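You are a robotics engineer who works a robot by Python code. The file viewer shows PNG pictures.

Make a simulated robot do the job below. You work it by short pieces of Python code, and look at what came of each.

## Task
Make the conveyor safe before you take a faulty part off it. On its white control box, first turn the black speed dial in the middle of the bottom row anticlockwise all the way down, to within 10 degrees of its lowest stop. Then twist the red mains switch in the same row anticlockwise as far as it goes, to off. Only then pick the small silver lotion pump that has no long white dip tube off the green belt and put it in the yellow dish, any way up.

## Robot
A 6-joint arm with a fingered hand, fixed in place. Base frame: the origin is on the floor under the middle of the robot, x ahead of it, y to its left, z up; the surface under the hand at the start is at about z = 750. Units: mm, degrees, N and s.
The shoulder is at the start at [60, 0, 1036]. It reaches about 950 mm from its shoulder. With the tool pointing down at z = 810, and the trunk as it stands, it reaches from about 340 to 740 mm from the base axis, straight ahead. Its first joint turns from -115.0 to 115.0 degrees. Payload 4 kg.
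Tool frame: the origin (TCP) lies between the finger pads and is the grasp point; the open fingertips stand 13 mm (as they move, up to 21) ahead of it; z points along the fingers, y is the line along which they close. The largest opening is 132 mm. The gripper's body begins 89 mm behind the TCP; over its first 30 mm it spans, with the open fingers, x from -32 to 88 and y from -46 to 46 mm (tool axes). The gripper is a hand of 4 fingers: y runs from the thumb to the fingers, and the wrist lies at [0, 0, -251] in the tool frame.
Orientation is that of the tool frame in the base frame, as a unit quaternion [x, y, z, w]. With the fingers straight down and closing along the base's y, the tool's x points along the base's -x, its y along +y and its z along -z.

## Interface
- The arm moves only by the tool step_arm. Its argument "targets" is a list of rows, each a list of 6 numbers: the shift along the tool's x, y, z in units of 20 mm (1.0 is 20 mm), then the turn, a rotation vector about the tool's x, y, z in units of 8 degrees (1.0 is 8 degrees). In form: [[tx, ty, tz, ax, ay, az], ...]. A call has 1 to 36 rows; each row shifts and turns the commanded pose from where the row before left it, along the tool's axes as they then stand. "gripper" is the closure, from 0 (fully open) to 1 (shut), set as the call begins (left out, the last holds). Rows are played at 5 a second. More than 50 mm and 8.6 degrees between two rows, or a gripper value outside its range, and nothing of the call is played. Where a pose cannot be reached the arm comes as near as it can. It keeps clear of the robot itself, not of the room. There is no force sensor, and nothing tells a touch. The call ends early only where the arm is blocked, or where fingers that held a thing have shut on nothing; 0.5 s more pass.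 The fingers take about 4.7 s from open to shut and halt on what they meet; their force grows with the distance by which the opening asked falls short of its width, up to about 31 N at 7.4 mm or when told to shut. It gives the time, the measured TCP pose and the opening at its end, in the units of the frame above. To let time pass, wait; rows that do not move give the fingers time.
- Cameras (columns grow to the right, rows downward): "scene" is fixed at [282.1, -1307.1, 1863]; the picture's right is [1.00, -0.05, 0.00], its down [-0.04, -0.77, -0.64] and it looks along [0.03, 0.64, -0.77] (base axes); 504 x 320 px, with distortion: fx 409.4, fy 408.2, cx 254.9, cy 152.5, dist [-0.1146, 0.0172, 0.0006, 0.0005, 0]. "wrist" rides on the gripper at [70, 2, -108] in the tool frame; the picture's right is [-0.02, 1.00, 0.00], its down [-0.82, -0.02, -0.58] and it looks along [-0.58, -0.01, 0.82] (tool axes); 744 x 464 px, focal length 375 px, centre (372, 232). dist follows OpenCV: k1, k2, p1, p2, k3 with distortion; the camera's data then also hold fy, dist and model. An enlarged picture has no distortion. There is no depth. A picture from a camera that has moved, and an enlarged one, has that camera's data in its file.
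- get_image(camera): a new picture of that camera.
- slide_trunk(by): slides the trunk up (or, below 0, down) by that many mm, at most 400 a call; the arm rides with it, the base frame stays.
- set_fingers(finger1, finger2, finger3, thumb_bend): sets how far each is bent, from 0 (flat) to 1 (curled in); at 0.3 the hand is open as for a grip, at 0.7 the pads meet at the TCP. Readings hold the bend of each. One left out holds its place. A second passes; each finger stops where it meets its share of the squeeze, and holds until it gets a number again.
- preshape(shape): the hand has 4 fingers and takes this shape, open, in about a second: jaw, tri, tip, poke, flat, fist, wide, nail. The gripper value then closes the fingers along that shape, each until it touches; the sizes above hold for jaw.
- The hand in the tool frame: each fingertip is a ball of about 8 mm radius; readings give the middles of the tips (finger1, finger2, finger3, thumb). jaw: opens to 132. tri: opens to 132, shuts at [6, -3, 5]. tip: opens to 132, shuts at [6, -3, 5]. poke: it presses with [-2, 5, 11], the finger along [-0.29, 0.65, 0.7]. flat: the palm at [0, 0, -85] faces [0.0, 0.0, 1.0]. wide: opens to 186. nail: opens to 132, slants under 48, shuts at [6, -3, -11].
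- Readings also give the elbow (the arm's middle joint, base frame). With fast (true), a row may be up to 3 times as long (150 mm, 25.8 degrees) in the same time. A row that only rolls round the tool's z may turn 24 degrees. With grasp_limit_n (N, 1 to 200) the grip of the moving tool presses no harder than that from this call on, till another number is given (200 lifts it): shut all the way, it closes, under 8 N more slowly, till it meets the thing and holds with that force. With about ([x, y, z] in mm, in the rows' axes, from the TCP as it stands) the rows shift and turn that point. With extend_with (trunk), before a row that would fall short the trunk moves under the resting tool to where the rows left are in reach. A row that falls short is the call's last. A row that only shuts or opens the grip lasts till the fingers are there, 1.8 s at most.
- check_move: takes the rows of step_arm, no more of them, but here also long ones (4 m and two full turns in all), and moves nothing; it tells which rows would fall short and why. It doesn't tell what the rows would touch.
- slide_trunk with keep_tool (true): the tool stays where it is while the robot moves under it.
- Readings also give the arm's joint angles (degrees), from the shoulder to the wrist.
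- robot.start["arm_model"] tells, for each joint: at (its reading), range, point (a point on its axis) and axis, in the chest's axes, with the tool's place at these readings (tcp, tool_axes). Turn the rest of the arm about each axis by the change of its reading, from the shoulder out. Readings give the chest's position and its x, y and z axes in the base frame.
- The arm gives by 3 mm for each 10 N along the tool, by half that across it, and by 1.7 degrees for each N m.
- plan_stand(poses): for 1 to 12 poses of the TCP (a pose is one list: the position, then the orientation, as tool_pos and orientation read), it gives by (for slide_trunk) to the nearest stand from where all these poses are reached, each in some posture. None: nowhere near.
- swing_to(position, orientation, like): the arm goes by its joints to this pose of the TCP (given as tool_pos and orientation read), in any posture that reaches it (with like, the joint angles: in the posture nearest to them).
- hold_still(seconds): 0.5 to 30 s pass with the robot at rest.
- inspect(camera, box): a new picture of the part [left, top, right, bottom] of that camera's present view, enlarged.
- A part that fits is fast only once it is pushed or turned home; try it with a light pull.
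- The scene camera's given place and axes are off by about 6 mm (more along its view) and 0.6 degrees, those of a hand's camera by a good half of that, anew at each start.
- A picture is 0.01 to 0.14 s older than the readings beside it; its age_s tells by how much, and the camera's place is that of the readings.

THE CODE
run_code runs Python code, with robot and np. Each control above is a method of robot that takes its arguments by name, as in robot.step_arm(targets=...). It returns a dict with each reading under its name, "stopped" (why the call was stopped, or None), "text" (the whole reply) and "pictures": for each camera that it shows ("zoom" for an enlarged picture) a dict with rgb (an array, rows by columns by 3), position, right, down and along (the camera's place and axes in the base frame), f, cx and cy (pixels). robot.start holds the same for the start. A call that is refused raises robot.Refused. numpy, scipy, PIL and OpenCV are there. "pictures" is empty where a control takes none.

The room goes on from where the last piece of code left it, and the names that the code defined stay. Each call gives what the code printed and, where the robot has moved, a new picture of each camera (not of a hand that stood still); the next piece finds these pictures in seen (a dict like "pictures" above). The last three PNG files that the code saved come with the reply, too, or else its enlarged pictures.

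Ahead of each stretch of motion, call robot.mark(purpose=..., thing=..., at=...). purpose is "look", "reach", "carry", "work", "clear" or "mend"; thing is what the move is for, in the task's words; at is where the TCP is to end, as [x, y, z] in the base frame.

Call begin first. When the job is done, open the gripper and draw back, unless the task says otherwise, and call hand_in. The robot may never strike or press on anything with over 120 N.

Request:
begin()

```text
The code runs in /workdir/runs/start0.
t: 0.0
tool_pos: [112.6, -471.5, 1088.6]
orientation: [0.006, 1.0, -0.001, -0.006]
gripper_width: 131.7
shape: jaw
bend: [0.3, 0.3, 0.3, 0.3]
fingertips: [[17.7, 74.0, 5.4], [-17.8, 73.5, 5.2], [-17.8, -74.1, 4.1], [17.6, -73.6, 4.9]]
joint angles: [83.2, 21.0, 0.0, 84.9, -0.8, 74.1, -172.5]
elbow: [80.0, -174.9, 1386.1]
trunk travel left (down, up): [-743.0, 247.0]
chest position: [-0.1, 0.2, 1037.0]
chest axes: [[1.0, 0.0, 0.0], [0.0, 1.0, 0.0], [0.0, 0.0, 1.0]]
at 0 s; pictures: scene, wrist
```

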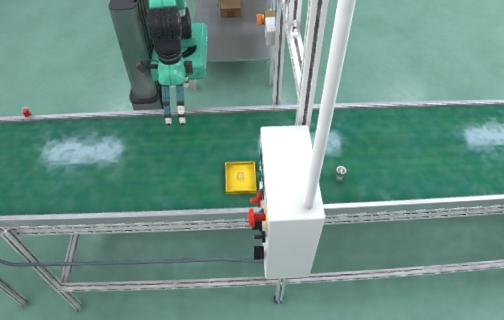

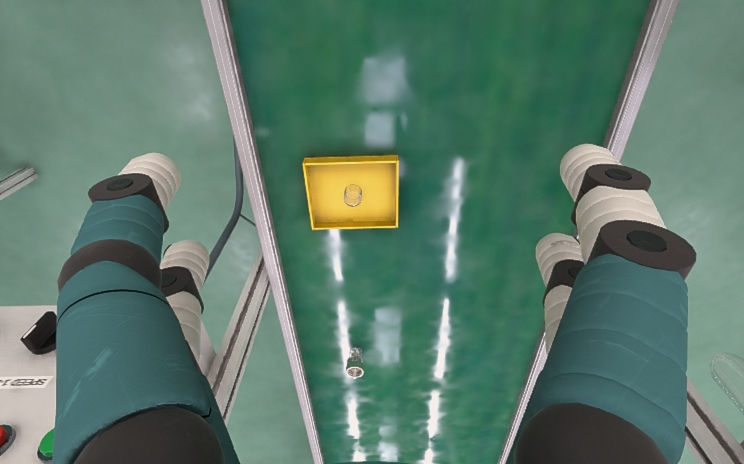

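```python
import json
print({k:v for k,v in robot.start.items() if k not in('pictures','text')})
for c,p in robot.start['pictures'].items():
    print(c,{k:v for k,v in p.items() if k!='rgb'})
r=robot.inspect(camera='scene',box=[200,110,370,290])
print(r['text'])
r=robot.inspect(camera='scene',box=[230,170,290,270])
r=robot.inspect(camera='wrist',box=[0,290,130,464])
```

```text
{'stopped': None, 't': 0.0, 'tool_pos': [112.6, -471.5, 1088.6], 'orientation': [0.006, 1.0, -0.001, -0.006], 'gripper_width': 131.7, 'shape': 'jaw', 'bend': [0.3, 0.3, 0.3, 0.3], 'fingertips': [[17.7, 74.0, 5.4], [-17.8, 73.5, 5.2], [-17.8, -74.1, 4.1], [17.6, -73.6, 4.9]], 'joint angles': [83.2, 21.0, 0.0, 84.9, -0.8, 74.1, -172.5], 'elbow': [80.0, -174.9, 1386.1], 'trunk travel left (down, up)': [-743.0, 247.0], 'chest position': [-0.1, 0.2, 1037.0], 'chest axes': [[1.0, 0.0, 0.0], [0.0, 1.0, 0.0], [0.0, 0.0, 1.0]], 'arm_model': {'at': [83.23, 21.0, 0.0, 84.92, -0.76, 74.08, -172.46], 'range': [[-112.0, 112.0], [-18.0, 155.0], [0.0, 0.0], [2.0, 147.0], [-164.0, 164.0], [-115.0, 115.0], [-172.0, 172.0]], 'point': [[60.0, 0.0, -100.0], [60.0, 0.0, 0.0], [64.9, -41.6, 109.2], [80.6, -173.3, 350.6], [92.7, -275.1, 360.1], [115.8, -470.0, 304.2], [115.0, -470.2, 234.2]], 'axis': [[0.0, 0.0, -1.0], [0.993, 0.118, 0.0], [0.0, 0.0, 0.0], [0.993, 0.118, 0.0], [0.1135, -0.955, -0.2742], [0.9925, 0.1216, -0.0128], [-0.0127, -0.0017, -0.9999]], 'slides': [False, False, False, False, False, False, False], 'tcp': [112.6, -470.5, 52.8], 'tool_axes': [[-0.9999, 0.0098, 0.0127], [0.0097, 1.0, -0.0018], [-0.0127, -0.0017, -0.9999]]}}
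scene {'position': array([  282.1, -1307.1,  1863. ]), 'right': array([ 0.9989, -0.046 ,  0.    ]), 'down': array([-0.0353, -0.7654, -0.6425]), 'along': array([ 0.0296,  0.6419, -0.7663]), 'f': 409.4, 'cx': 254.9, 'cy': 152.5, 'fy': 408.2, 'dist': array([-0.1146,  0.0172,  0.0006,  0.0005,  0.    ]), 'model': 'radial', 'age_s': 0.092}
wrist {'position': array([  44.8, -468.8, 1196.8]), 'right': array([ 0.0365,  0.9994, -0.0028]), 'down': array([ 0.8225, -0.0285,  0.568 ]), 'along': array([ 0.5676, -0.023 , -0.823 ]), 'f': 375.1, 'cx': 372.0, 'cy': 232.0, 'age_s': 0.081}
1.73 times; it has an f, cx and cy of its own
at 0 s; pictures: 002_zoom.png, 003_zoom.png, 004_zoom.png
```

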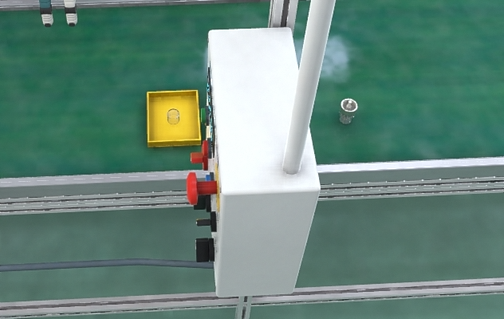

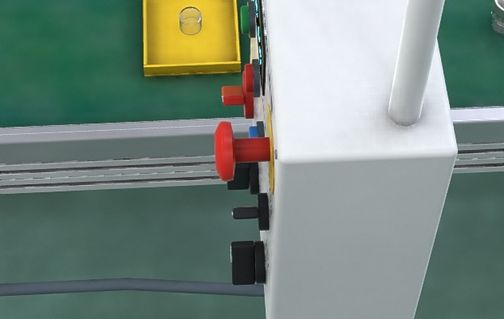

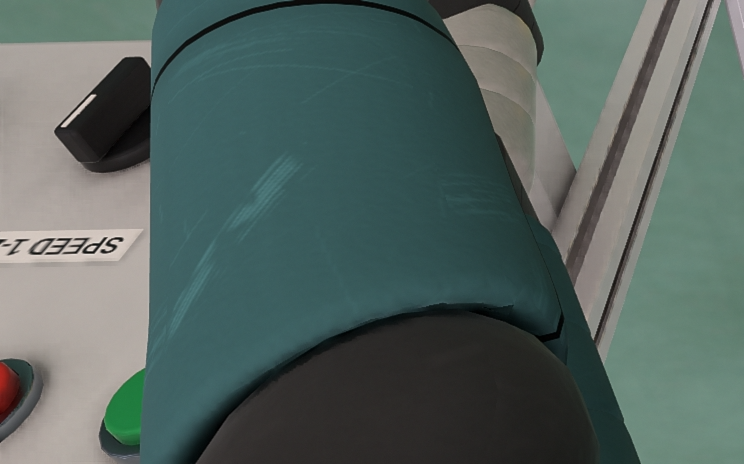

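```python
import cv2
from PIL import Image
from scipy.spatial.transform import Rotation as Rot
def ray(p,u,v):
    if 'dist' in p and p.get('dist') is not None:
        K=np.array([[p['f'],0,p['cx']],[0,p.get('fy',p['f']),p['cy']],[0,0,1]])
        x,y=cv2.undistortPoints(np.array([[[u,v]]],float),K,np.array(p['dist'])).ravel()
    else:
        x=(u-p['cx'])/p['f'];y=(v-p['cy'])/p['f']
    d=x*np.array(p['right'])+y*np.array(p['down'])+np.array(p['along'])
    return np.array(p['position'],float),d/np.linalg.norm(d)
def hit(p,u,v,ax,val):
    o,d=ray(p,u,v);return o+d*(val-o[ax])/d[ax]
def tri(*rs):
    A=np.zeros((3,3));b=np.zeros(3)
    for o,d in rs:
        M=np.eye(3)-np.outer(d,d);A+=M;b+=M@o
    X=np.linalg.solve(A,b)
    return X,[round(float(np.linalg.norm(np.cross(X-o,d))),1) for o,d in rs]
def proj(p,X):
    q=np.array(X,float)-p['position'];z=q@p['along']
    x=q@p['right']/z;y=q@p['down']/z
    if p.get('dist') is not None:
        k=p['dist'];r2=x*x+y*y;s=1+k[0]*r2+k[1]*r2*r2;x*=s;y*=s
    return np.array([p['cx']+p['f']*x,p['cy']+p.get('fy',p['f'])*y])
np.set_printoptions(precision=2,suppress=True)
S0=robot.start['pictures']['scene'];W0=robot.start['pictures']['wrist']
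print('pump',tri(ray(S0,341,172),ray(W0,355,366)))
print('dish',tri(ray(S0,240.5,177),ray(W0,353,195)))
print('selector',tri(ray(S0,255,253),ray(W0,32,327)))
z1=robot.inspect(camera='wrist',box=[325,335,385,390])['pictures']['zoom']
z2=robot.inspect(camera='scene',box=[320,155,362,187])['pictures']['zoom']
z3=robot.inspect(camera='wrist',box=[290,145,414,240])['pictures']['zoom']
```

```text
pump (array([ 598.39, -517.16,  800.79]), [3.3, 3.3])
dish (array([ 272.75, -502.91,  781.17]), [1.3, 1.3])
selector (array([ 318.22, -840.47,  929.81]), [17.6, 17.6])
at 0 s; pictures: 005_zoom.png, 006_zoom.png, 007_zoom.png
```

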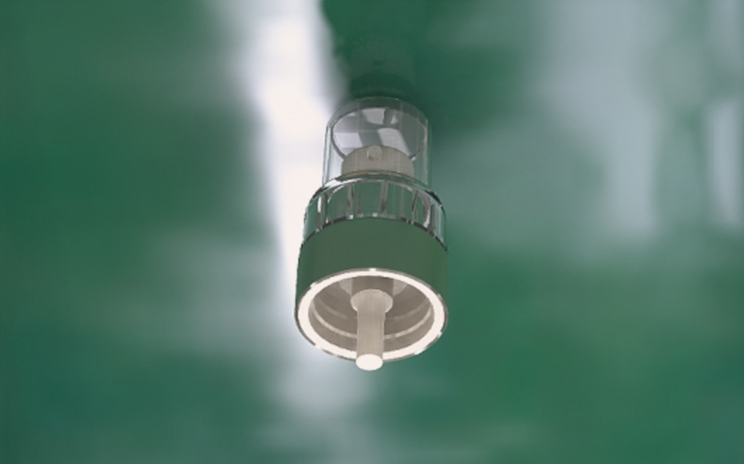

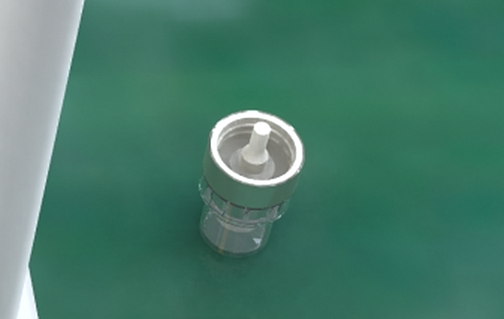

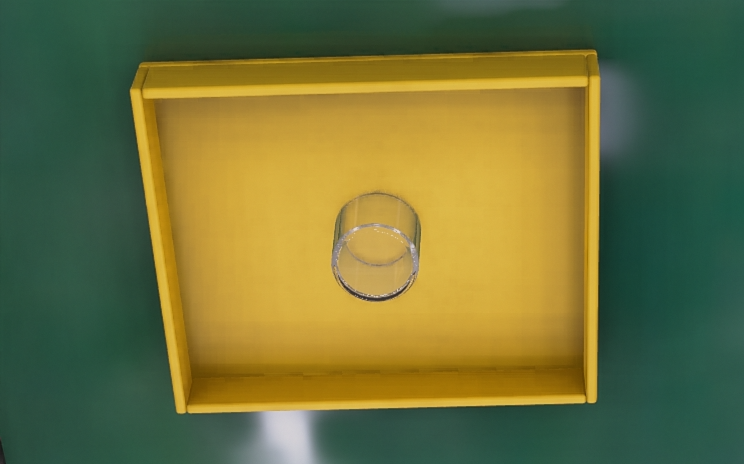

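```python
za=robot.inspect(camera='wrist',box=[150,270,270,400])['pictures']['zoom']
zb=robot.inspect(camera='scene',box=[235,115,335,215])['pictures']['zoom']
zc=robot.inspect(camera='scene',box=[235,190,335,290])['pictures']['zoom']
for z in (za,zb,zc): print({k:v for k,v in z.items() if k!='rgb'})
```

```text
{'position': array([  44.8, -468.8, 1196.8]), 'right': array([ 0.04,  1.  , -0.  ]), 'down': array([ 0.82, -0.03,  0.57]), 'along': array([ 0.57, -0.02, -0.82]), 'f': 1338.9, 'cx': 950.2, 'cy': -135.6, 'age_s': 0.081}
{'position': array([  282.1, -1307.1,  1863. ]), 'right': array([ 1.  , -0.05,  0.  ]), 'down': array([-0.04, -0.77, -0.64]), 'along': array([ 0.03,  0.64, -0.77]), 'f': 1294.4, 'cx': 156.0, 'cy': 119.4, 'age_s': 0.092}
{'position': array([  282.1, -1307.1,  1863. ]), 'right': array([ 1.  , -0.05,  0.  ]), 'down': array([-0.04, -0.77, -0.64]), 'along': array([ 0.03,  0.64, -0.77]), 'f': 1272.6, 'cx': 156.7, 'cy': -117.1, 'age_s': 0.092}
at 0 s; pictures: 008_zoom.png, 009_zoom.png, 010_zoom.png
```

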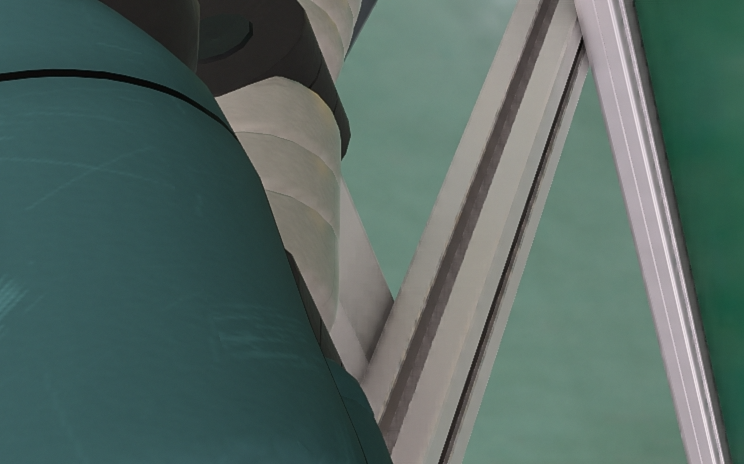

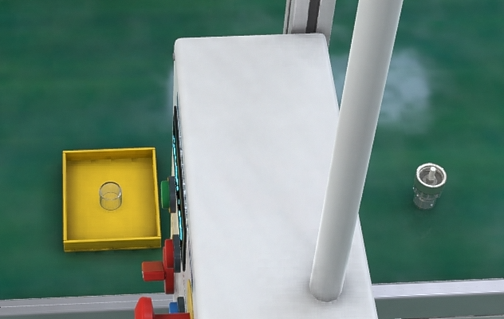

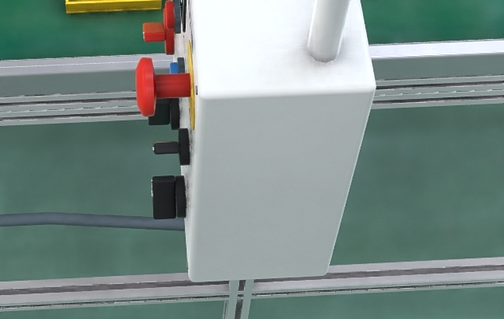

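```python
def hitplane(r,p0,n):
    o,d=r;return o+d*((np.array(p0)-o)@n)/(d@n)
o,d1=ray(W0,0,306.3);_,d2=ray(W0,56,305.5)
n=np.cross(d1,d2)
B=hitplane(ray(zc,189,279),o,n);print('near bottom',B)
print('edge dir',np.cross(n,[0,0,1])/np.linalg.norm(np.cross(n,[0,0,1])))
T=hit(zc,199,90,1,B[1]);print('near top',T)
print('near top back',hit(zc,375,84,2,T[2]))
print('far top',hit(zb,174,39,2,T[2]),hit(zb,325,34,2,T[2]))
print('selector base',hit(W0,44,338,0,B[0]), 'green',hit(W0,56,448,0,B[0]),'red',hit(W0,0,440,0,B[0]))
for uv in [(0,122),(500,105),(0,214),(500,196)]: print(hit(S0,*uv,2,750))
for uv in [(226,0),(326,460),(622,0),(497,460)]: print(hit(W0,*uv,2,750))
zd=robot.inspect(camera='scene',box=[0,0,252,160])['pictures']['zoom']
ze=robot.inspect(camera='scene',box=[252,0,504,210])['pictures']['zoom']
zf=robot.inspect(camera='scene',box=[110,0,230,135])['pictures']['zoom']
```

```text
near bottom [ 325.45 -910.27  910.34]
edge dir [-0.01 -1.    0.  ]
near top [ 326.   -910.27 1193.02]
near top back [ 432.93 -911.01 1193.02]
far top [ 324.24 -671.79 1193.02] [ 432.35 -671.85 1193.02]
selector base [ 325.45 -799.45  955.64] green [ 325.45 -713.58 1059.72] red [ 325.45 -761.51 1053.21]
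[-682.94 -168.5   750.  ]
[1347.76 -164.31  750.  ]
[-526.02 -600.5   750.  ]
[1145.93 -605.36  750.  ]
[  61.81 -618.99  750.  ]
[1039.72 -621.24  750.  ]
[  76.41 -217.81  750.  ]
[1052.6  -195.57  750.  ]
at 0 s; pictures: 011_zoom.png, 012_zoom.png, 013_zoom.png
```

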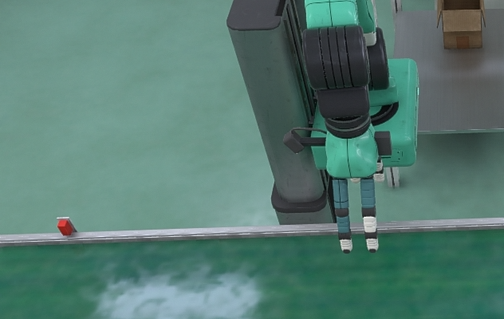

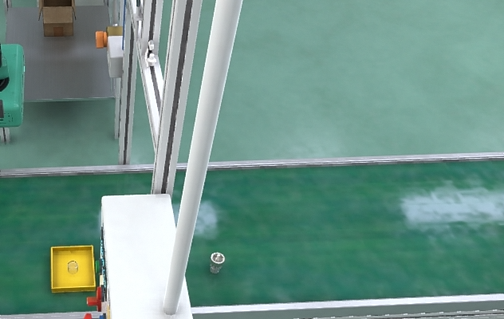

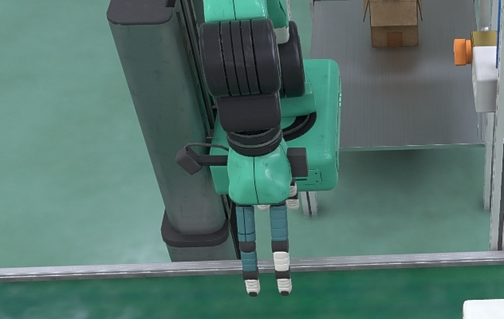

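```python
zg=robot.inspect(camera='scene',box=[245,0,345,64])['pictures']['zoom']
zh=robot.inspect(camera='scene',box=[245,60,345,130])['pictures']['zoom']
zi=robot.inspect(camera='wrist',box=[620,320,744,464])['pictures']['zoom']
```

```text
at 0 s; pictures: 014_zoom.png, 015_zoom.png, 016_zoom.png
```

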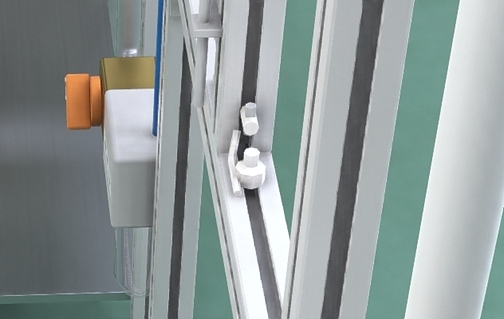

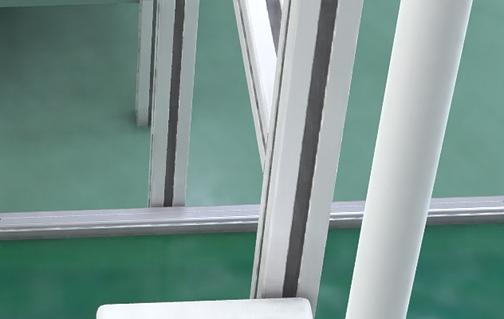

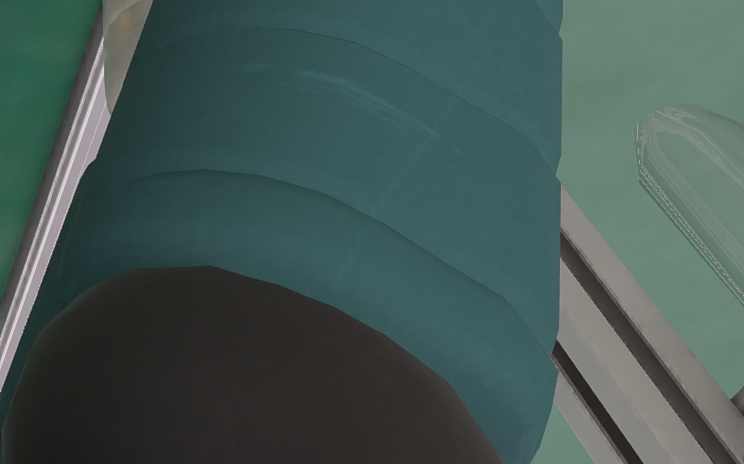

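```python
from scipy.optimize import least_squares
AM=robot.start['arm_model']
AT=np.array(AM['at']);PT=np.array(AM['point']);AX=np.array(AM['axis']);RG=np.array(AM['range'])
TCP0=np.array(AM['tcp']);R0=np.array(AM['tool_axes']).T
R0=Rot.from_matrix(R0).as_matrix()
IDX=[0,1,3,4,5,6]
def fk(q,h=1037.0,full=False):
    R=np.eye(3);t=np.zeros(3);pts=[]
    for i in range(7):
        pts.append(R@PT[i]+t+[0,0,h])
        if i==2: continue
        Ri=Rot.from_rotvec(AX[i]/np.linalg.norm(AX[i])*np.radians(q[i]-AT[i])).as_matrix()
        t=t+R@(PT[i]-Ri@PT[i]);R=R@Ri
    p=R@TCP0+t+[0,0,h]
    return (p,R@R0,np.array(pts)) if full else (p,R@R0)
def ik(p,R,q0,h=1037.0):
    def mk(x):
        q=np.zeros(7);q[IDX]=x;return q
    def f(x):
        pp,RR=fk(mk(x),h)
        return np.r_[pp-p,300*Rot.from_matrix(RR@R.T).as_rotvec()]
    x0=np.clip(np.array(q0)[IDX],RG[IDX,0]+.01,RG[IDX,1]-.01)
    s=least_squares(f,x0,bounds=(RG[IDX,0],RG[IDX,1]))
    return mk(s.x),np.linalg.norm(s.fun)
print(fk(AT))
print(Rot.from_quat(robot.start['orientation']).as_matrix())
for nm,z,uv in [('red tip',zb,(143,271)),('black tip',zc,(150,112)),('thin tip',zc,(153,148)),('black2 tip',zc,(152,197))]:
    print(nm,hit(z,*uv,2,955))
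for nm,z,uv in [('red base',zb,(178,270)),('thin base',zc,(187,147)),('black2 base',zc,(185,197))]:
    print(nm,hit(z,*uv,2,955))
zj=robot.inspect(camera='scene',box=[240,186,280,230])['pictures']['zoom']
zk=robot.inspect(camera='scene',box=[240,220,280,264])['pictures']['zoom']
zl=robot.inspect(camera='wrist',box=[0,300,90,360])['pictures']['zoom']
```

```text
(array([ 112.6, -470.5, 1089.8]), array([[-1.  ,  0.01, -0.01],
       [ 0.01,  1.  , -0.  ],
       [ 0.01, -0.  , -1.  ]]))
[[-1.    0.01 -0.01]
 [ 0.01  1.   -0.  ]
 [ 0.01 -0.   -1.  ]]
red tip [ 298.75 -710.74  955.  ]
black tip [ 300.62 -787.86  955.  ]
thin tip [ 301.61 -820.3   955.  ]
black2 tip [ 298.98 -862.21  955.  ]
red base [ 327.95 -711.09  955.  ]
thin base [ 328.59 -820.66  955.  ]
black2 base [ 324.41 -863.39  955.  ]
at 0 s; pictures: 017_zoom.png, 018_zoom.png, 019_zoom.png
```

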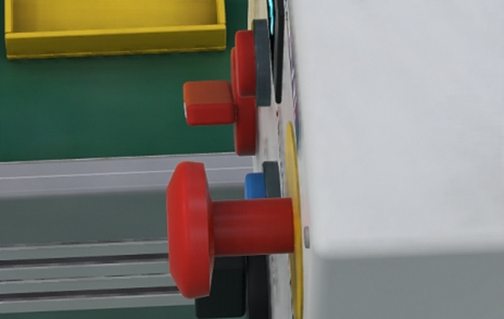

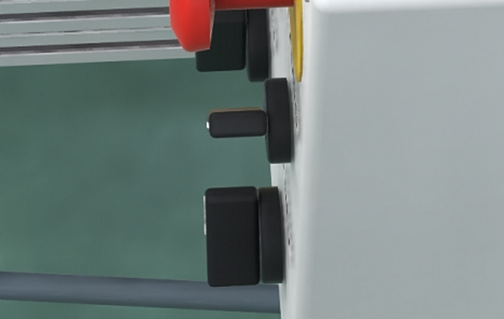

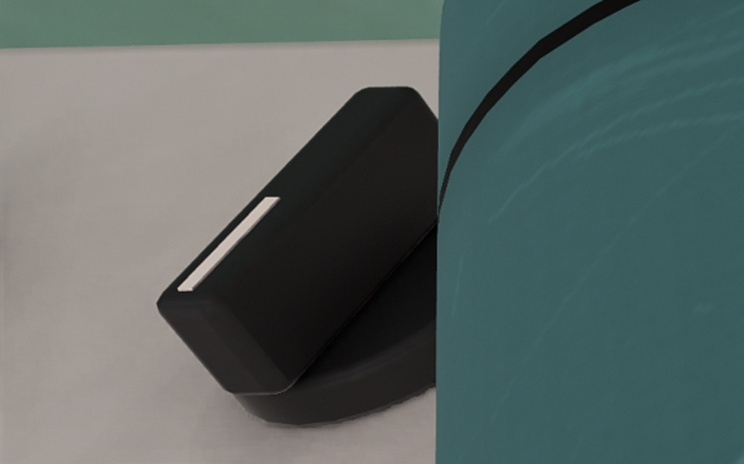

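```python
for X in (296,300,304):
    a=hit(zl,272,198,0,X);b=hit(zl,186,290,0,X);d=b-a
    print(X,a,b,'angle cw from up',np.degrees(np.arctan2(-d[1],d[2])),np.linalg.norm(d))
    print('  corners',hit(zl,158,303,0,X),hit(zl,205,303,0,X),hit(zl,360,89,0,X),hit(zl,410,89,0,X))
def Rx(a): return Rot.from_rotvec([np.radians(a),0,0]).as_matrix()
def Ry(a): return Rot.from_rotvec([0,np.radians(a),0]).as_matrix()
def Rz(a): return Rot.from_rotvec([0,0,np.radians(a)]).as_matrix()
RF=np.array([[0,0,-1],[0,1,0],[1,0,0]],float).T  # facing +x, camera below
def ori(slant,cone=0,roll=0): return Rx(cone)@Rz(-slant)@RF@Rz(roll)
for sl in (24,26,28,30,33):
  for cone in (35,0,-35):
    for h in (1037,955):
        q,e=ik(np.array([303,-785,955.]),ori(sl,cone),[88,70,0,30,-80,60,-90],h)
        print(sl,cone,h,q,round(e,1))
```

```text
296 [ 296.   -783.62  966.42] [ 296.   -783.35  979.89] angle cw from up -1.1212113830379509 13.473302975470219
  corners [ 296.   -785.18  981.67] [ 296.   -779.65  981.82] [ 296.   -785.72  949.17] [ 296.   -779.36  949.38]
300 [ 300.   -788.63  962.75] [ 300.   -788.36  976.43] angle cw from up -1.1212113830374633 13.68784601648107
  corners [ 300.   -790.22  978.24] [ 300.  -784.6  978.4] [ 300.   -790.77  945.23] [ 300.   -784.3   945.44]
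304 [ 304.   -793.64  959.08] [ 304.   -793.37  972.98] angle cw from up -1.1212113830379553 13.902389057491582
  corners [ 304.   -795.26  974.82] [ 304.   -789.55  974.97] [ 304.   -795.82  941.29] [ 304.   -789.25  941.5 ]
24 35 1037 [  88.82   86.46    0.     12.55   79.16   66.7  -151.71] 6.1
24 35 955 [  88.81   79.78    0.     12.55   76.56   67.92 -144.68] 7.7
24 0 1037 [ 88.9   84.68   0.    27.93 -79.79 -66.93 -24.7 ] 0.0
24 0 955 [ 88.9   75.55   0.    33.18 -81.44 -66.3  -20.53] 0.0
24 -35 1037 [ 88.71  95.8    0.    12.55 -69.57 -72.82 -56.3 ] 16.7
24 -35 955 [ 88.82  89.28   0.    12.55 -71.54 -71.83 -49.81] 7.7
26 35 1037 [  88.58   86.08    0.     12.55   77.88   65.39 -150.8 ] 0.9
26 35 955 [  88.55   79.35    0.     12.55   75.03   66.71 -143.66] 3.0
26 0 1037 [ 88.57  81.36   0.    35.76 -76.68 -65.78 -29.99] 0.0
26 0 955 [ 88.57  72.78   0.    39.59 -78.82 -64.78 -24.87] 0.0
26 -35 1037 [ 88.44  96.28   0.    12.55 -67.66 -72.15 -57.31] 12.5
26 -35 955 [ 88.57  89.72   0.    12.55 -69.78 -71.01 -50.81] 3.0
28 35 1037 [  88.25   79.54    0.     26.75   80.67   61.94 -158.7 ] 0.0
28 35 955 [  88.25   75.04    0.     21.45   75.76   63.95 -147.93] 0.0
28 0 1037 [ 88.21  78.98   0.    41.46 -73.82 -64.63 -34.1 ] 0.0
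28 0 955 [ 88.21  70.6    0.    44.66 -76.27 -63.29 -28.52] 0.0
28 -35 1037 [ 88.15  96.75   0.    12.55 -65.69 -71.5  -58.38] 8.5
28 -35 955 [ 88.27  86.31   0.    21.35 -66.35 -71.93 -56.72] 0.0
30 35 1037 [  87.88   76.22    0.     33.57   81.94   59.17 -162.23] 0.0
30 35 955 [  87.88   70.99    0.     29.8    76.82   60.84 -152.02] 0.0
30 0 1037 [ 87.82  77.05   0.    46.12 -71.   -63.52 -37.68] 0.0
30 0 955 [ 87.82  68.75   0.    48.95 -73.69 -61.86 -31.81] 0.0
30 -35 1037 [ 87.83  97.23   0.    12.55 -63.66 -70.86 -59.51] 4.5
30 -35 955 [ 87.89  83.08   0.    29.76 -62.88 -72.81 -62.33] 0.0
33 35 1037 [  87.26   72.62    0.     40.64   83.35   55.28 -165.71] 0.0
33 35 955 [  87.26   67.13    0.     37.29   77.46   56.76 -155.19] 0.0
33 0 1037 [ 87.18  74.68   0.    51.94 -66.7  -61.97 -42.5 ] 0.0
33 0 955 [ 87.18  66.41   0.    54.43 -69.69 -59.82 -36.37] 0.0
33 -35 1037 [ 87.28  94.62   0.    20.18 -59.17 -71.95 -65.27] 0.0
33 -35 955 [ 87.28  80.44   0.    37.27 -58.4  -73.46 -67.88] 0.0
at 0 s; pictures: none, as the robot has not moved
```

```python
robot.mark(purpose='reach',thing='black speed dial',at=[303,-787,962])
r=robot.preshape(shape='tip');print(r['text'])
```

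```text
t: 0.9
tool_pos: [112.7, -471.5, 1088.6]
orientation: [0.006, 1.0, -0.001, -0.006]
gripper_width: 131.7
shape: tip
bend: [0.3, 0.3, 0.3, 0.3]
fingertips: [[17.7, 74.0, 5.4], [-17.8, 73.5, 5.2], [-17.8, -74.1, 4.1], [17.6, -73.6, 4.9]]
joint angles: [83.2, 21.0, 0.0, 84.9, -0.8, 74.1, -172.5]
elbow: [80.0, -174.9, 1386.1]
trunk travel left (down, up): [-743.0, 247.0]
chest position: [-0.1, 0.2, 1037.0]
chest axes: [[1.0, 0.0, 0.0], [0.0, 1.0, 0.0], [0.0, 0.0, 1.0]]
at 1 s; pictures: scene, wrist
```

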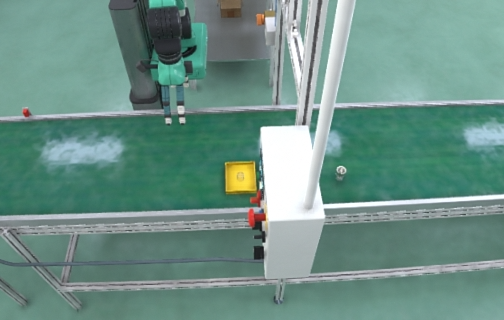

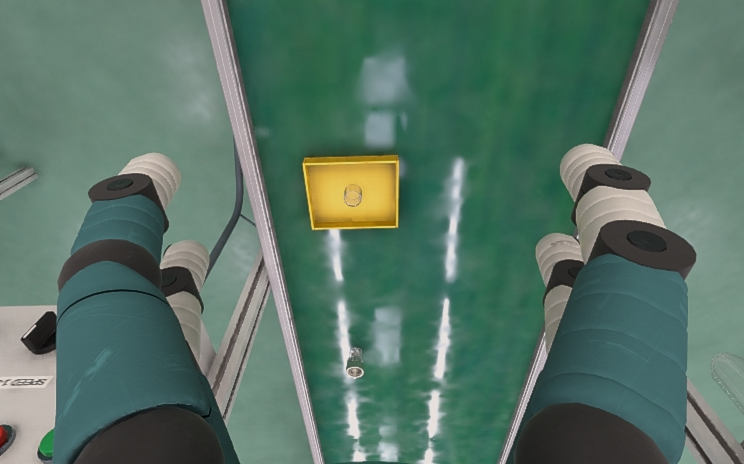

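```python
last=r
def state(r):
    return np.array(r['tool_pos']),Rot.from_quat(r['orientation']).as_matrix(),np.array(r['joint angles']),r['chest position'][2]
p0,Rc,q0,h0=state(last)
D=np.array([306,-787.5,962.])
Rl=ori(30,35,-32)
print(Rl)
for back in (110,140):
  pl=D-back*Rl[:,2]
  for g in ([88,70,0,30,-90,-60,-10],[88,70,0,30,90,60,170]):
    q,e=ik(pl,Rl,g,h0);print(pl,q,e)
    if g[4]<0:
      for s in np.linspace(0,1,11):
        p,R,pts=fk(q0+(q-q0)*s,h0,True)
        u=(pl-p0)/np.linalg.norm(pl-p0);t=np.clip((p-p0)@u,0,np.linalg.norm(pl-p0))
        print('  ',round(s,1),p,R[:,2],round(np.linalg.norm(p-p0-t*u)))
```

```text
[[-0.26  0.42  0.87]
 [ 0.11  0.91 -0.41]
 [-0.96 -0.01 -0.29]]
[ 210.74 -742.45  993.55] [ 96.    62.84   0.    56.82 -95.83 -65.33 -26.29] 2.636370197462932e-13
   0.0 [ 112.68 -470.51 1089.91] [-0.01 -0.   -1.  ] 2
   0.1 [  74.39 -554.26 1078.47] [-0.13 -0.24 -0.96] 65
   0.2 [  45.32 -633.03 1080.49] [-0.21 -0.46 -0.86] 123
   0.3 [  30.67 -703.38 1090.88] [-0.23 -0.65 -0.73] 168
   0.4 [  32.92 -761.94 1103.34] [-0.17 -0.8  -0.57] 196
   0.5 [  51.45 -805.57 1111.59] [-0.05 -0.9  -0.43] 206
   0.6 [  82.78 -831.58 1110.55] [ 0.13 -0.94 -0.32] 195
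   0.7 [ 121.2  -838.12 1097.24] [ 0.33 -0.91 -0.26] 167
   0.8 [ 159.8  -824.56 1071.38] [ 0.54 -0.8  -0.24] 124
   0.9 [ 191.6  -791.78 1035.3 ] [ 0.73 -0.64 -0.25] 67
   1.0 [ 210.74 -742.45  993.55] [ 0.87 -0.41 -0.29] 0
[ 210.74 -742.45  993.55] [ 95.98  62.8    0.    56.9   84.19  65.32 153.67] 3.048276556650825e-13
[ 184.76 -730.16 1002.15] [ 98.45  60.48   0.    60.46 -96.41 -67.29 -27.93] 2.854323546405737e-13
   0.0 [ 112.68 -470.51 1089.91] [-0.01 -0.   -1.  ] 2
   0.1 [  71.77 -553.14 1078.71] [-0.13 -0.24 -0.96] 62
   0.2 [  39.81 -630.56 1081.28] [-0.21 -0.46 -0.86] 118
   0.3 [  22.24 -699.47 1092.35] [-0.23 -0.65 -0.73] 161
   0.4 [  21.65 -756.64 1105.46] [-0.18 -0.8  -0.57] 189
   0.5 [  37.48 -799.   1114.23] [-0.06 -0.9  -0.43] 197
   0.6 [  66.23 -823.86 1113.63] [ 0.12 -0.94 -0.32] 188
   0.7 [ 102.16 -829.33 1100.85] [ 0.33 -0.91 -0.26] 162
   0.8 [ 138.32 -814.67 1075.86] [ 0.54 -0.81 -0.24] 121
   0.9 [ 167.79 -780.73 1041.35] [ 0.73 -0.64 -0.26] 66
   1.0 [ 184.76 -730.16 1002.15] [ 0.87 -0.41 -0.29] 0
[ 184.76 -730.16 1002.15] [ 98.43  60.45   0.    60.53  83.61  67.28 152.03] 3.4376111600187647e-13
at 1 s; pictures: none, as the robot has not moved
```

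```python
pl=np.array([175,-732,1005.])
q,e=ik(pl,Rl,[88,70,0,30,-90,-60,-10],h0);print(q,e)
robot.mark(purpose='reach',thing='black speed dial',at=pl.tolist())
last=robot.swing_to(position=pl.tolist(),orientation=Rot.from_matrix(Rl).as_quat().tolist(),like=q.tolist());print(last['text'])
```

```text
[ 99.29  60.87   0.    59.   -97.24 -68.15 -26.86] 3.7314596618633093e-13
t: 5.3
tool_pos: [174.9, -732.0, 1004.4]
orientation: [0.171, 0.784, -0.135, 0.581]
gripper_width: 131.7
shape: tip
bend: [0.3, 0.3, 0.3, 0.3]
fingertips: [[17.7, 74.0, 5.4], [-17.8, 73.5, 5.2], [-17.8, -74.1, 4.1], [17.6, -73.6, 4.9]]
joint angles: [99.3, 60.8, 0.0, 59.1, -97.3, -68.1, -26.8]
elbow: [1.6, -351.8, 1194.2]
trunk travel left (down, up): [-743.0, 247.0]
chest position: [0.0, 0.3, 1037.0]
chest axes: [[1.0, 0.0, -0.0001], [0.0, 1.0, -0.0002], [0.0001, 0.0002, 1.0]]
at 5 s; pictures: scene, wrist
```

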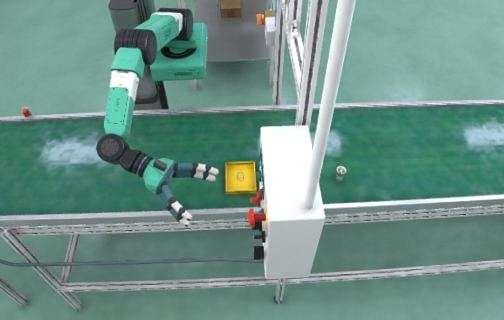

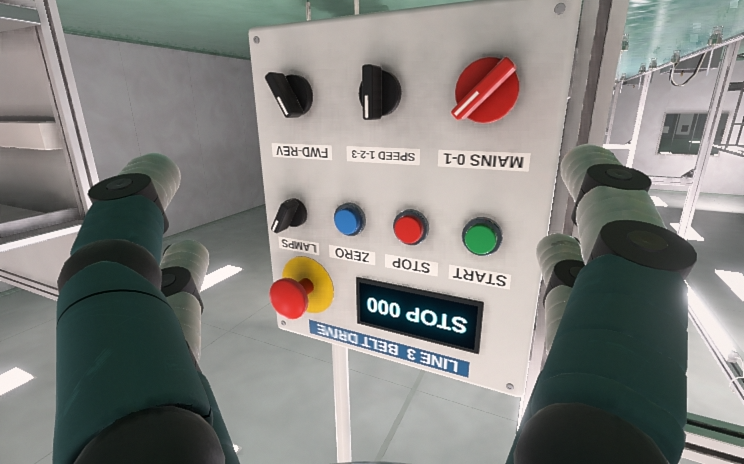

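```python
W1=seen['wrist'];S1=seen['scene']
m1=robot.inspect(camera='wrist',box=[330,55,430,130])['pictures']['zoom']
m2=robot.inspect(camera='wrist',box=[430,45,540,135])['pictures']['zoom']
m3=robot.inspect(camera='scene',box=[90,125,240,235])['pictures']['zoom']
```

```text
at 5 s; pictures: 024_zoom.png, 025_zoom.png, 026_zoom.png
```

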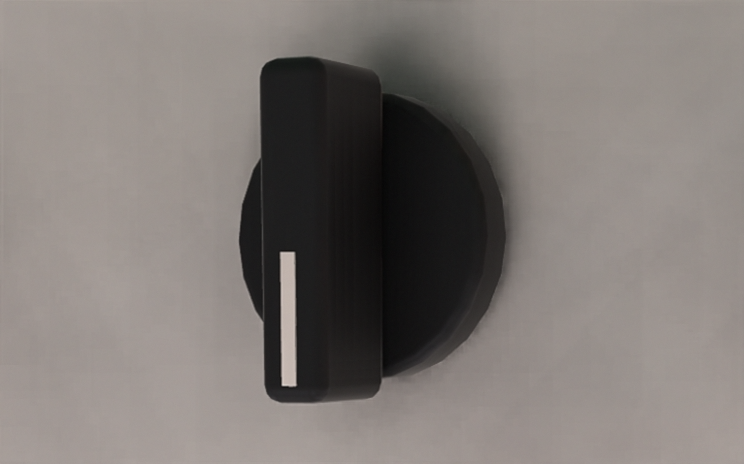

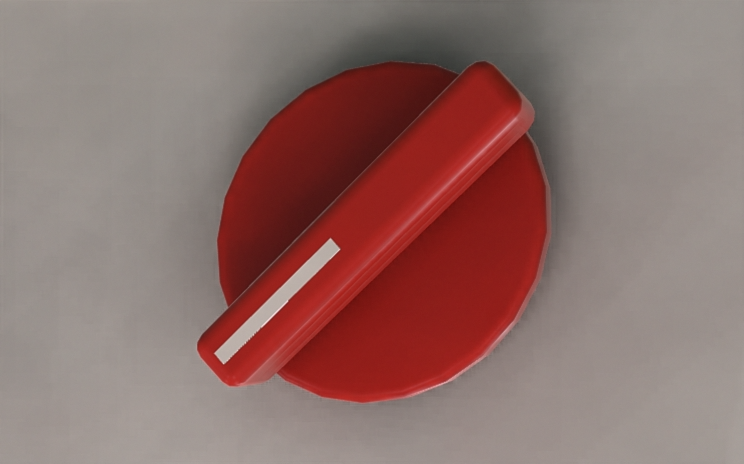

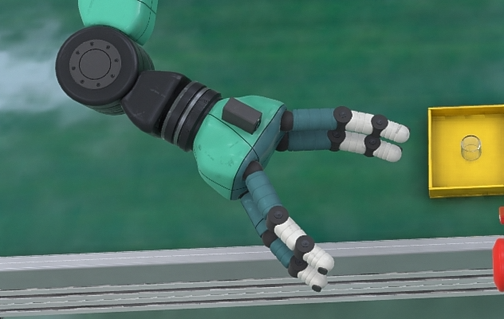

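```python
print('line inner',tri(ray(zl,272,198),ray(m1,287.5,252)))
print('line outer',tri(ray(zl,186,290),ray(m1,289,386)))
print('red line outer/scene',tri(ray(zj,186,108),ray(m2,277,301)))
print('estop',tri(ray(zj,172,228),ray(W1,286,300)))
print('fwd',tri(ray(zk,205,215),ray(W1,281,107)))
print('lamps',tri(ray(zk,208,124),ray(W1,276,226)))
for X in (298,301):
    print(X)
    for nm,z,uvs in [('dial',m1,[(294,58),(297,403),(262,230),(328,230),(287.5,252),(289,386)]),('red',m2,[(335,244),(220,358),(505,82),(213,368),(334,200),(381,248)])]:
        for uv in uvs: print(' ',nm,uv,hit(z,*uv,0,X))
for uv in [(239,238),(489,238),(385,95),(385,365)]: print('disc',hit(m1,*uv,0,318))
for uv in [(217,240),(547,225),(395,62),(372,400)]: print('rdisc',hit(m2,*uv,0,318))
p,Rc,q,h=state(last)
for t in last['fingertips']:
    X=p+Rc@t;print(X,proj(m3,X),proj(W1,X))
for nm,z,uvs in [('dial',zk,[(196,45),(245,45),(266,45)]),('fwd',zk,[(205,237),(258,237),(280,237)]),('red',zj,[(184,103),(233,103),(254,125)])]:
    print(nm,[hit(z,*uv,2,962) for uv in uvs])
```

```text
line inner (array([ 302.18, -794.22,  961.5 ]), [2.5, 2.5])
line outer (array([ 302.32, -794.28,  975.15]), [2.6, 2.6])
red line outer/scene (array([ 297.86, -726.58,  970.31]), [3.0, 3.0])
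estop (array([ 289.29, -867.44, 1125.46]), [1.8, 1.8])
fwd (array([ 298.42, -863.22,  969.81]), [1.2, 1.2])
lamps (array([ 299.08, -879.65, 1063.49]), [1.0, 1.0])
298
  dial (294, 58) [ 298.   -793.26  944.46]
  dial (297, 403) [ 298.   -793.51  978.34]
  dial (262, 230) [ 298.   -797.31  960.87]
  dial (328, 230) [ 298.   -789.61  961.06]
  dial (287.5, 252) [ 298.   -794.36  963.11]
  dial (289, 386) [ 298.   -794.43  976.59]
  red (335, 244) [ 298.   -723.17  962.8 ]
  red (220, 358) [ 298.   -735.29  974.85]
  red (505, 82) [ 298.   -706.84  947.27]
  red (213, 368) [ 298.   -736.04  975.95]
  red (334, 200) [ 298.   -723.62  958.24]
  red (381, 248) [ 298.   -718.16  963.34]
301
  dial (294, 58) [ 301.   -794.74  944.14]
  dial (297, 403) [ 301.   -794.98  978.45]
  dial (262, 230) [ 301.   -798.84  960.76]
  dial (328, 230) [ 301.   -791.04  960.95]
  dial (287.5, 252) [ 301.   -795.84  963.03]
  dial (289, 386) [ 301.   -795.92  976.69]
  red (335, 244) [ 301.   -723.73  962.72]
  red (220, 358) [ 301.   -736.01  974.92]
  red (505, 82) [ 301.   -707.2   946.99]
  red (213, 368) [ 301.   -736.77  976.04]
  red (334, 200) [ 301.   -724.2   958.09]
  red (381, 248) [ 301.   -718.66  963.26]
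disc [ 318.   -810.47  960.92]
disc [ 318.   -779.58  961.65]
disc [ 318.   -792.01  946.61]
disc [ 318.   -792.12  974.91]
rdisc [ 318.   -741.32  961.41]
rdisc [ 318.   -703.09  960.77]
rdisc [ 318.   -721.62  942.54]
rdisc [ 318.   -721.14  980.25]
[ 206.32 -665.27  984.94] [399.27 160.26] [602.62 154.22]
[ 215.38 -669.6  1018.99] [406.37 141.71] [570.18 243.55]
[ 151.68 -802.73 1021.22] [327.71 270.59] [176.18 253.55]
[ 143.16 -798.66  987.09] [322.87 287.37] [142.91 166.32]
dial [array([ 298.94, -793.35,  962.  ]), array([ 316.12, -794.14,  962.  ]), array([ 323.48, -794.48,  962.  ])]
fwd [array([ 298.91, -866.25,  962.  ]), array([ 316.63, -867.06,  962.  ]), array([ 323.99, -867.4 ,  962.  ])]
red [array([ 297.93, -715.47,  962.  ]), array([ 315.76, -716.29,  962.  ]), array([ 322.89, -726.1 ,  962.  ])]
at 5 s; pictures: none, as the robot has not moved
```

```python
cmd=[pl.copy(),Rl.copy()]
def rows_for(poses,start=None):
    p,R=start or cmd;rows=[]
    for pn,Rn in poses:
        rows.append(np.r_[R.T@(pn-p)/20,np.degrees(Rot.from_matrix(R.T@Rn).as_rotvec())/8].tolist());p,R=pn,Rn
    return rows
def line(pa,Ra,pb,Rb,n,ease=True):
    rv=Rot.from_matrix(Ra.T@Rb).as_rotvec();out=[]
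    for i in range(1,n+1):
        s=i/n
        if ease: s=0.5*s+0.5*(3*s*s-2*s**3)
        out.append((pa+(np.array(pb)-pa)*s,Ra@Rot.from_rotvec(rv*s).as_matrix()))
    return out
def play(poses,**kw):
    global last
    last=robot.step_arm(targets=rows_for(poses),**kw)
    cmd[0],cmd[1]=poses[-1][0].copy(),poses[-1][1].copy()
    p,R,q,h=state(last)
    print(last['text']);print('err',p-cmd[0],np.degrees(Rot.from_matrix(R@cmd[1].T).as_rotvec()))
    return last
ST1=last
p2=np.array([235,-760,983.])
robot.mark(purpose='reach',thing='black speed dial',at=p2.tolist())
play(line(*cmd,p2,Rl,16),gripper=0.78);
```

```text
t: 8.7
tool_pos: [234.1, -759.8, 982.5]
orientation: [0.17, 0.784, -0.136, 0.582]
gripper_width: 27.4
shape: tip
bend: [0.62, 0.62, 0.62, 0.61]
fingertips: [[17.9, 21.9, 5.6], [-18.0, 22.6, 5.8], [-18.3, -22.0, 6.0], [18.3, -22.0, 4.3]]
joint angles: [93.8, 66.9, 0.0, 49.5, -96.5, -63.7, -22.5]
elbow: [36.9, -367.8, 1156.2]
joints allow a turn about the tool's z of: [190.0, -150.0]
trunk travel left (down, up): [-743.0, 247.0]
chest position: [-0.1, 0.1, 1037.0]
chest axes: [[1.0, 0.0, 0.0], [0.0, 1.0, 0.0001], [0.0, -0.0001, 1.0]]
err [-0.9  0.2 -0.5] [-0.15  0.03 -0.03]
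at 9 s; pictures: scene, wrist
```

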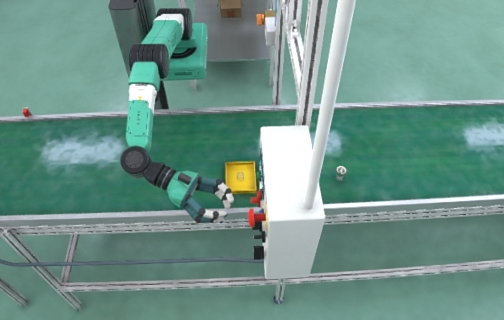

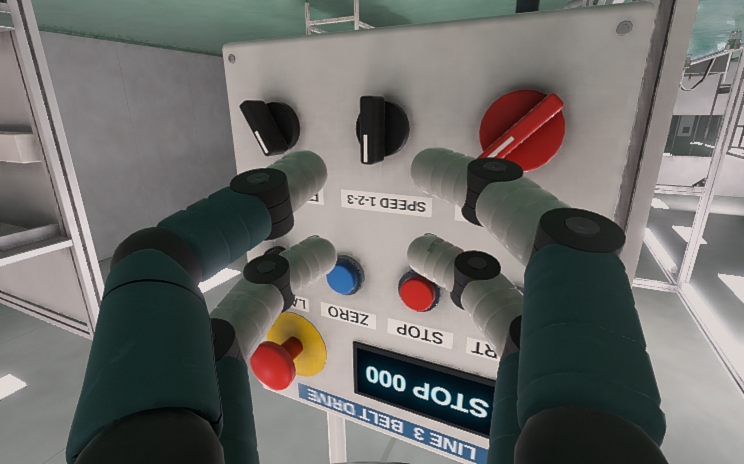

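```python
W2=seen['wrist'];S2=seen['scene'];ST2=last
n1=robot.inspect(camera='wrist',box=[335,85,435,175])['pictures']['zoom']
n2=robot.inspect(camera='wrist',box=[225,135,535,325])['pictures']['zoom']
n3=robot.inspect(camera='scene',box=[160,165,265,232])['pictures']['zoom']
```

```text
at 9 s; pictures: 029_zoom.png, 030_zoom.png, 031_zoom.png
```

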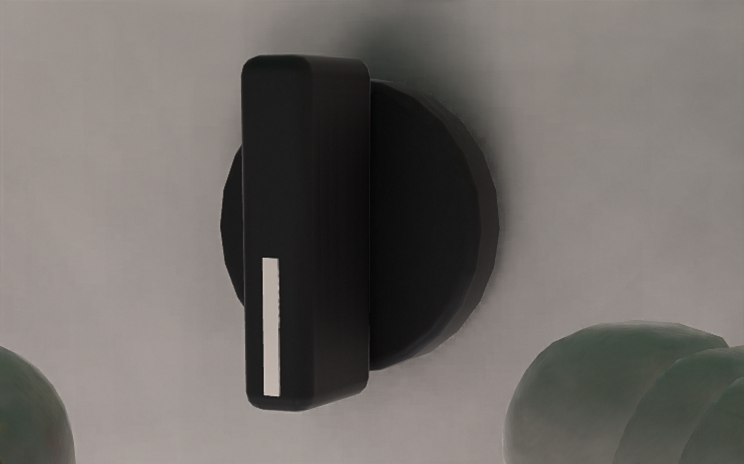

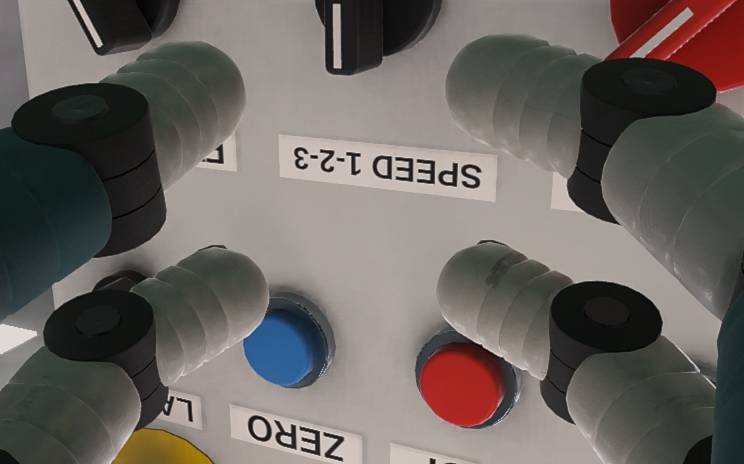

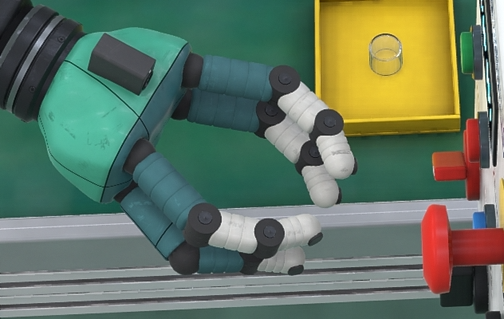

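```python
p,Rc,q,h=state(ST2)
print('W2 cam in tool',Rc.T@(W2['position']-p),Rc.T@W2['right'],Rc.T@W2['down'],Rc.T@W2['along'])
def overlay(z,balls,fn):
    im=np.ascontiguousarray(z['rgb']).copy()
    for X,r_ in balls:
        uv=proj(z,X);d=(X-z['position'])@z['along']
        cv2.circle(im,(int(round(uv[0])),int(round(uv[1]))),max(1,int(round(r_*z['f']/d))),(255,255,0),1)
    Image.fromarray(im).save(fn)
tips=[(p+Rc@t,8) for t in ST2['fingertips']]
overlay(n2,tips,'o1.png');overlay(n3,tips,'o2.png')
for X,_ in tips: print(proj(n2,X),proj(n3,X))
def tool_hit(z,u,v,x):
    return Rc.T@(hitplane(ray(z,u,v),p+Rc[:,0]*x,Rc[:,0])-p)
for nm,z,uv,x in [('f1 dip',n2,(648,77),28),('th dip',n2,(80,108),28),('f2 dip',n2,(606,311),-8),('f3 dip',n2,(98,320),-8),('f1 pip',W2,(583,226),29),
  ('f2 dip s',n3,(328,122),-28),('f3 dip s',n3,(269,232),-28),('f2 pip s',n3,(285,78),-29),('f3 pip s',n3,(205,217),-29),('f2 mcp',n3,(193,70),-18),('f3 mcp',n3,(141,155),-18),('f2tip',n3,(342,166),-18),('f3tip',n3,(310,228),-18)]:
    print(nm,tool_hit(z,*uv,x))
print('line inner',tri(ray(zl,272,198),ray(m1,287.5,252),ray(n1,270,258)),tri(ray(m1,287.5,252),ray(n1,270,258)))
for X in (299,303): print(hit(n1,270,258,0,X),hit(n1,272,396,0,X),hit(n1,277,55,0,X),hit(n1,278,411,0,X))
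```

```text
W2 cam in tool [  69.24    0.7  -106.08] [-0.03  1.   -0.  ] [-0.82 -0.02 -0.58] [-0.58 -0.01  0.82]
[520.71  65.06] [335.19 206.75]
[506.48 276.24] [350.97 176.8 ]
[223.52 283.05] [315.8  243.11]
[191.93  74.65] [298.38 270.19]
f1 dip [ 28.    30.36 -20.07]
th dip [ 28.   -28.   -23.99]
f2 dip [ -8.    32.06 -14.92]
f3 dip [ -8.   -35.21 -14.59]
f1 pip [ 29.    38.8  -48.68]
f2 dip s [-28.    39.87 -18.75]
f3 dip s [-28.   -33.92 -17.65]
f2 pip s [-29.    50.87 -50.46]
f3 pip s [-29.   -43.93 -49.74]
f2 mcp [-18.    34.94 -96.2 ]
f3 mcp [-18.   -24.4  -95.56]
f2tip [-18.    25.9   -1.12]
f3tip [-18.   -15.64  -0.36]
line inner (array([ 302.97, -795.81,  960.96]), [3.1, 2.2, 1.5]) (array([ 322.39, -806.83,  962.43]), [0.3, 0.3])
[ 299.   -795.52  960.55] [ 299.   -795.54  973.98] [ 299.   -794.44  941.85] [ 299.   -794.89  975.45]
[ 303.   -797.52  960.87] [ 303.   -797.54  974.61] [ 303.   -796.41  941.74] [ 303.   -796.88  976.11]
at 9 s; pictures: o1.png, o2.png
```

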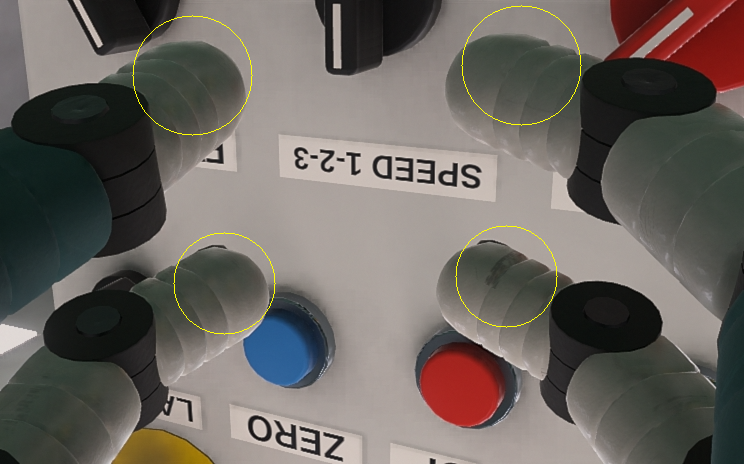

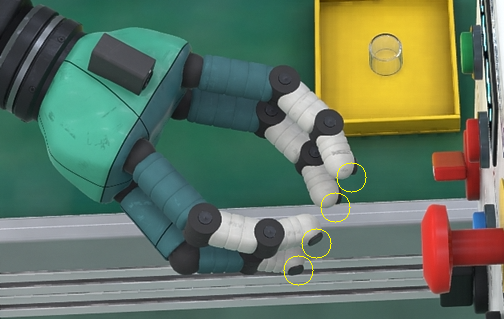

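```python
n4=robot.inspect(camera='wrist',box=[400,135,540,222])['pictures']['zoom']
n5=robot.inspect(camera='wrist',box=[390,220,530,307])['pictures']['zoom']
n6=robot.inspect(camera='scene',box=[190,175,270,228])['pictures']['zoom']
```

```text
at 9 s; pictures: 032_zoom.png, 033_zoom.png, 034_zoom.png
```

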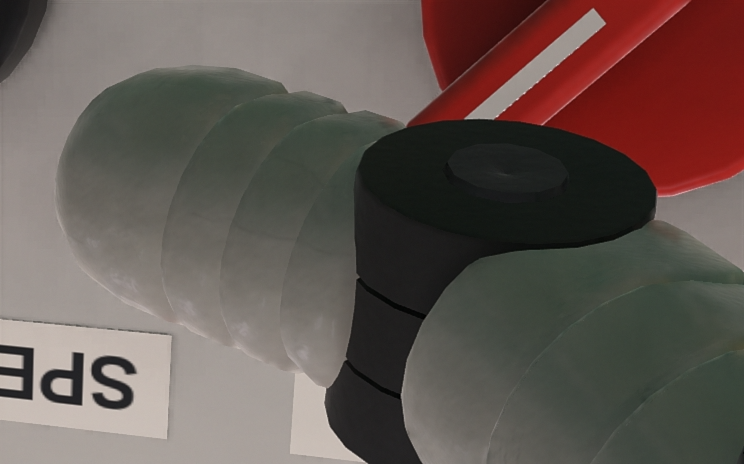

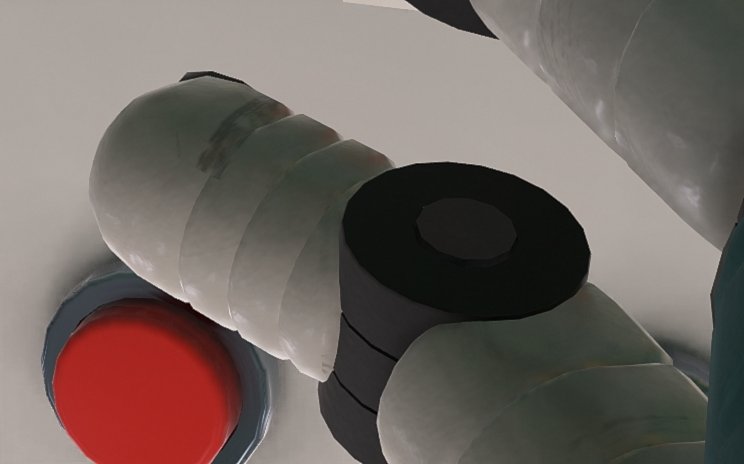

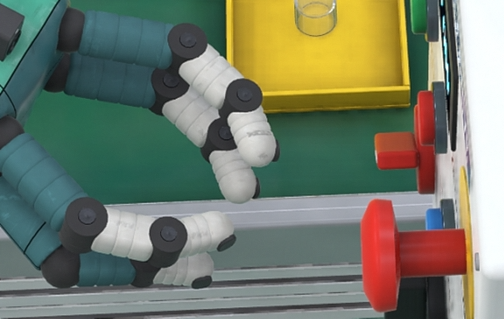

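```python
n7=robot.inspect(camera='wrist',box=[210,135,350,222])['pictures']['zoom']
n8=robot.inspect(camera='wrist',box=[220,220,360,307])['pictures']['zoom']
n9=robot.inspect(camera='scene',box=[215,152,270,202])['pictures']['zoom']
```

```text
at 9 s; pictures: 035_zoom.png, 036_zoom.png, 037_zoom.png
```

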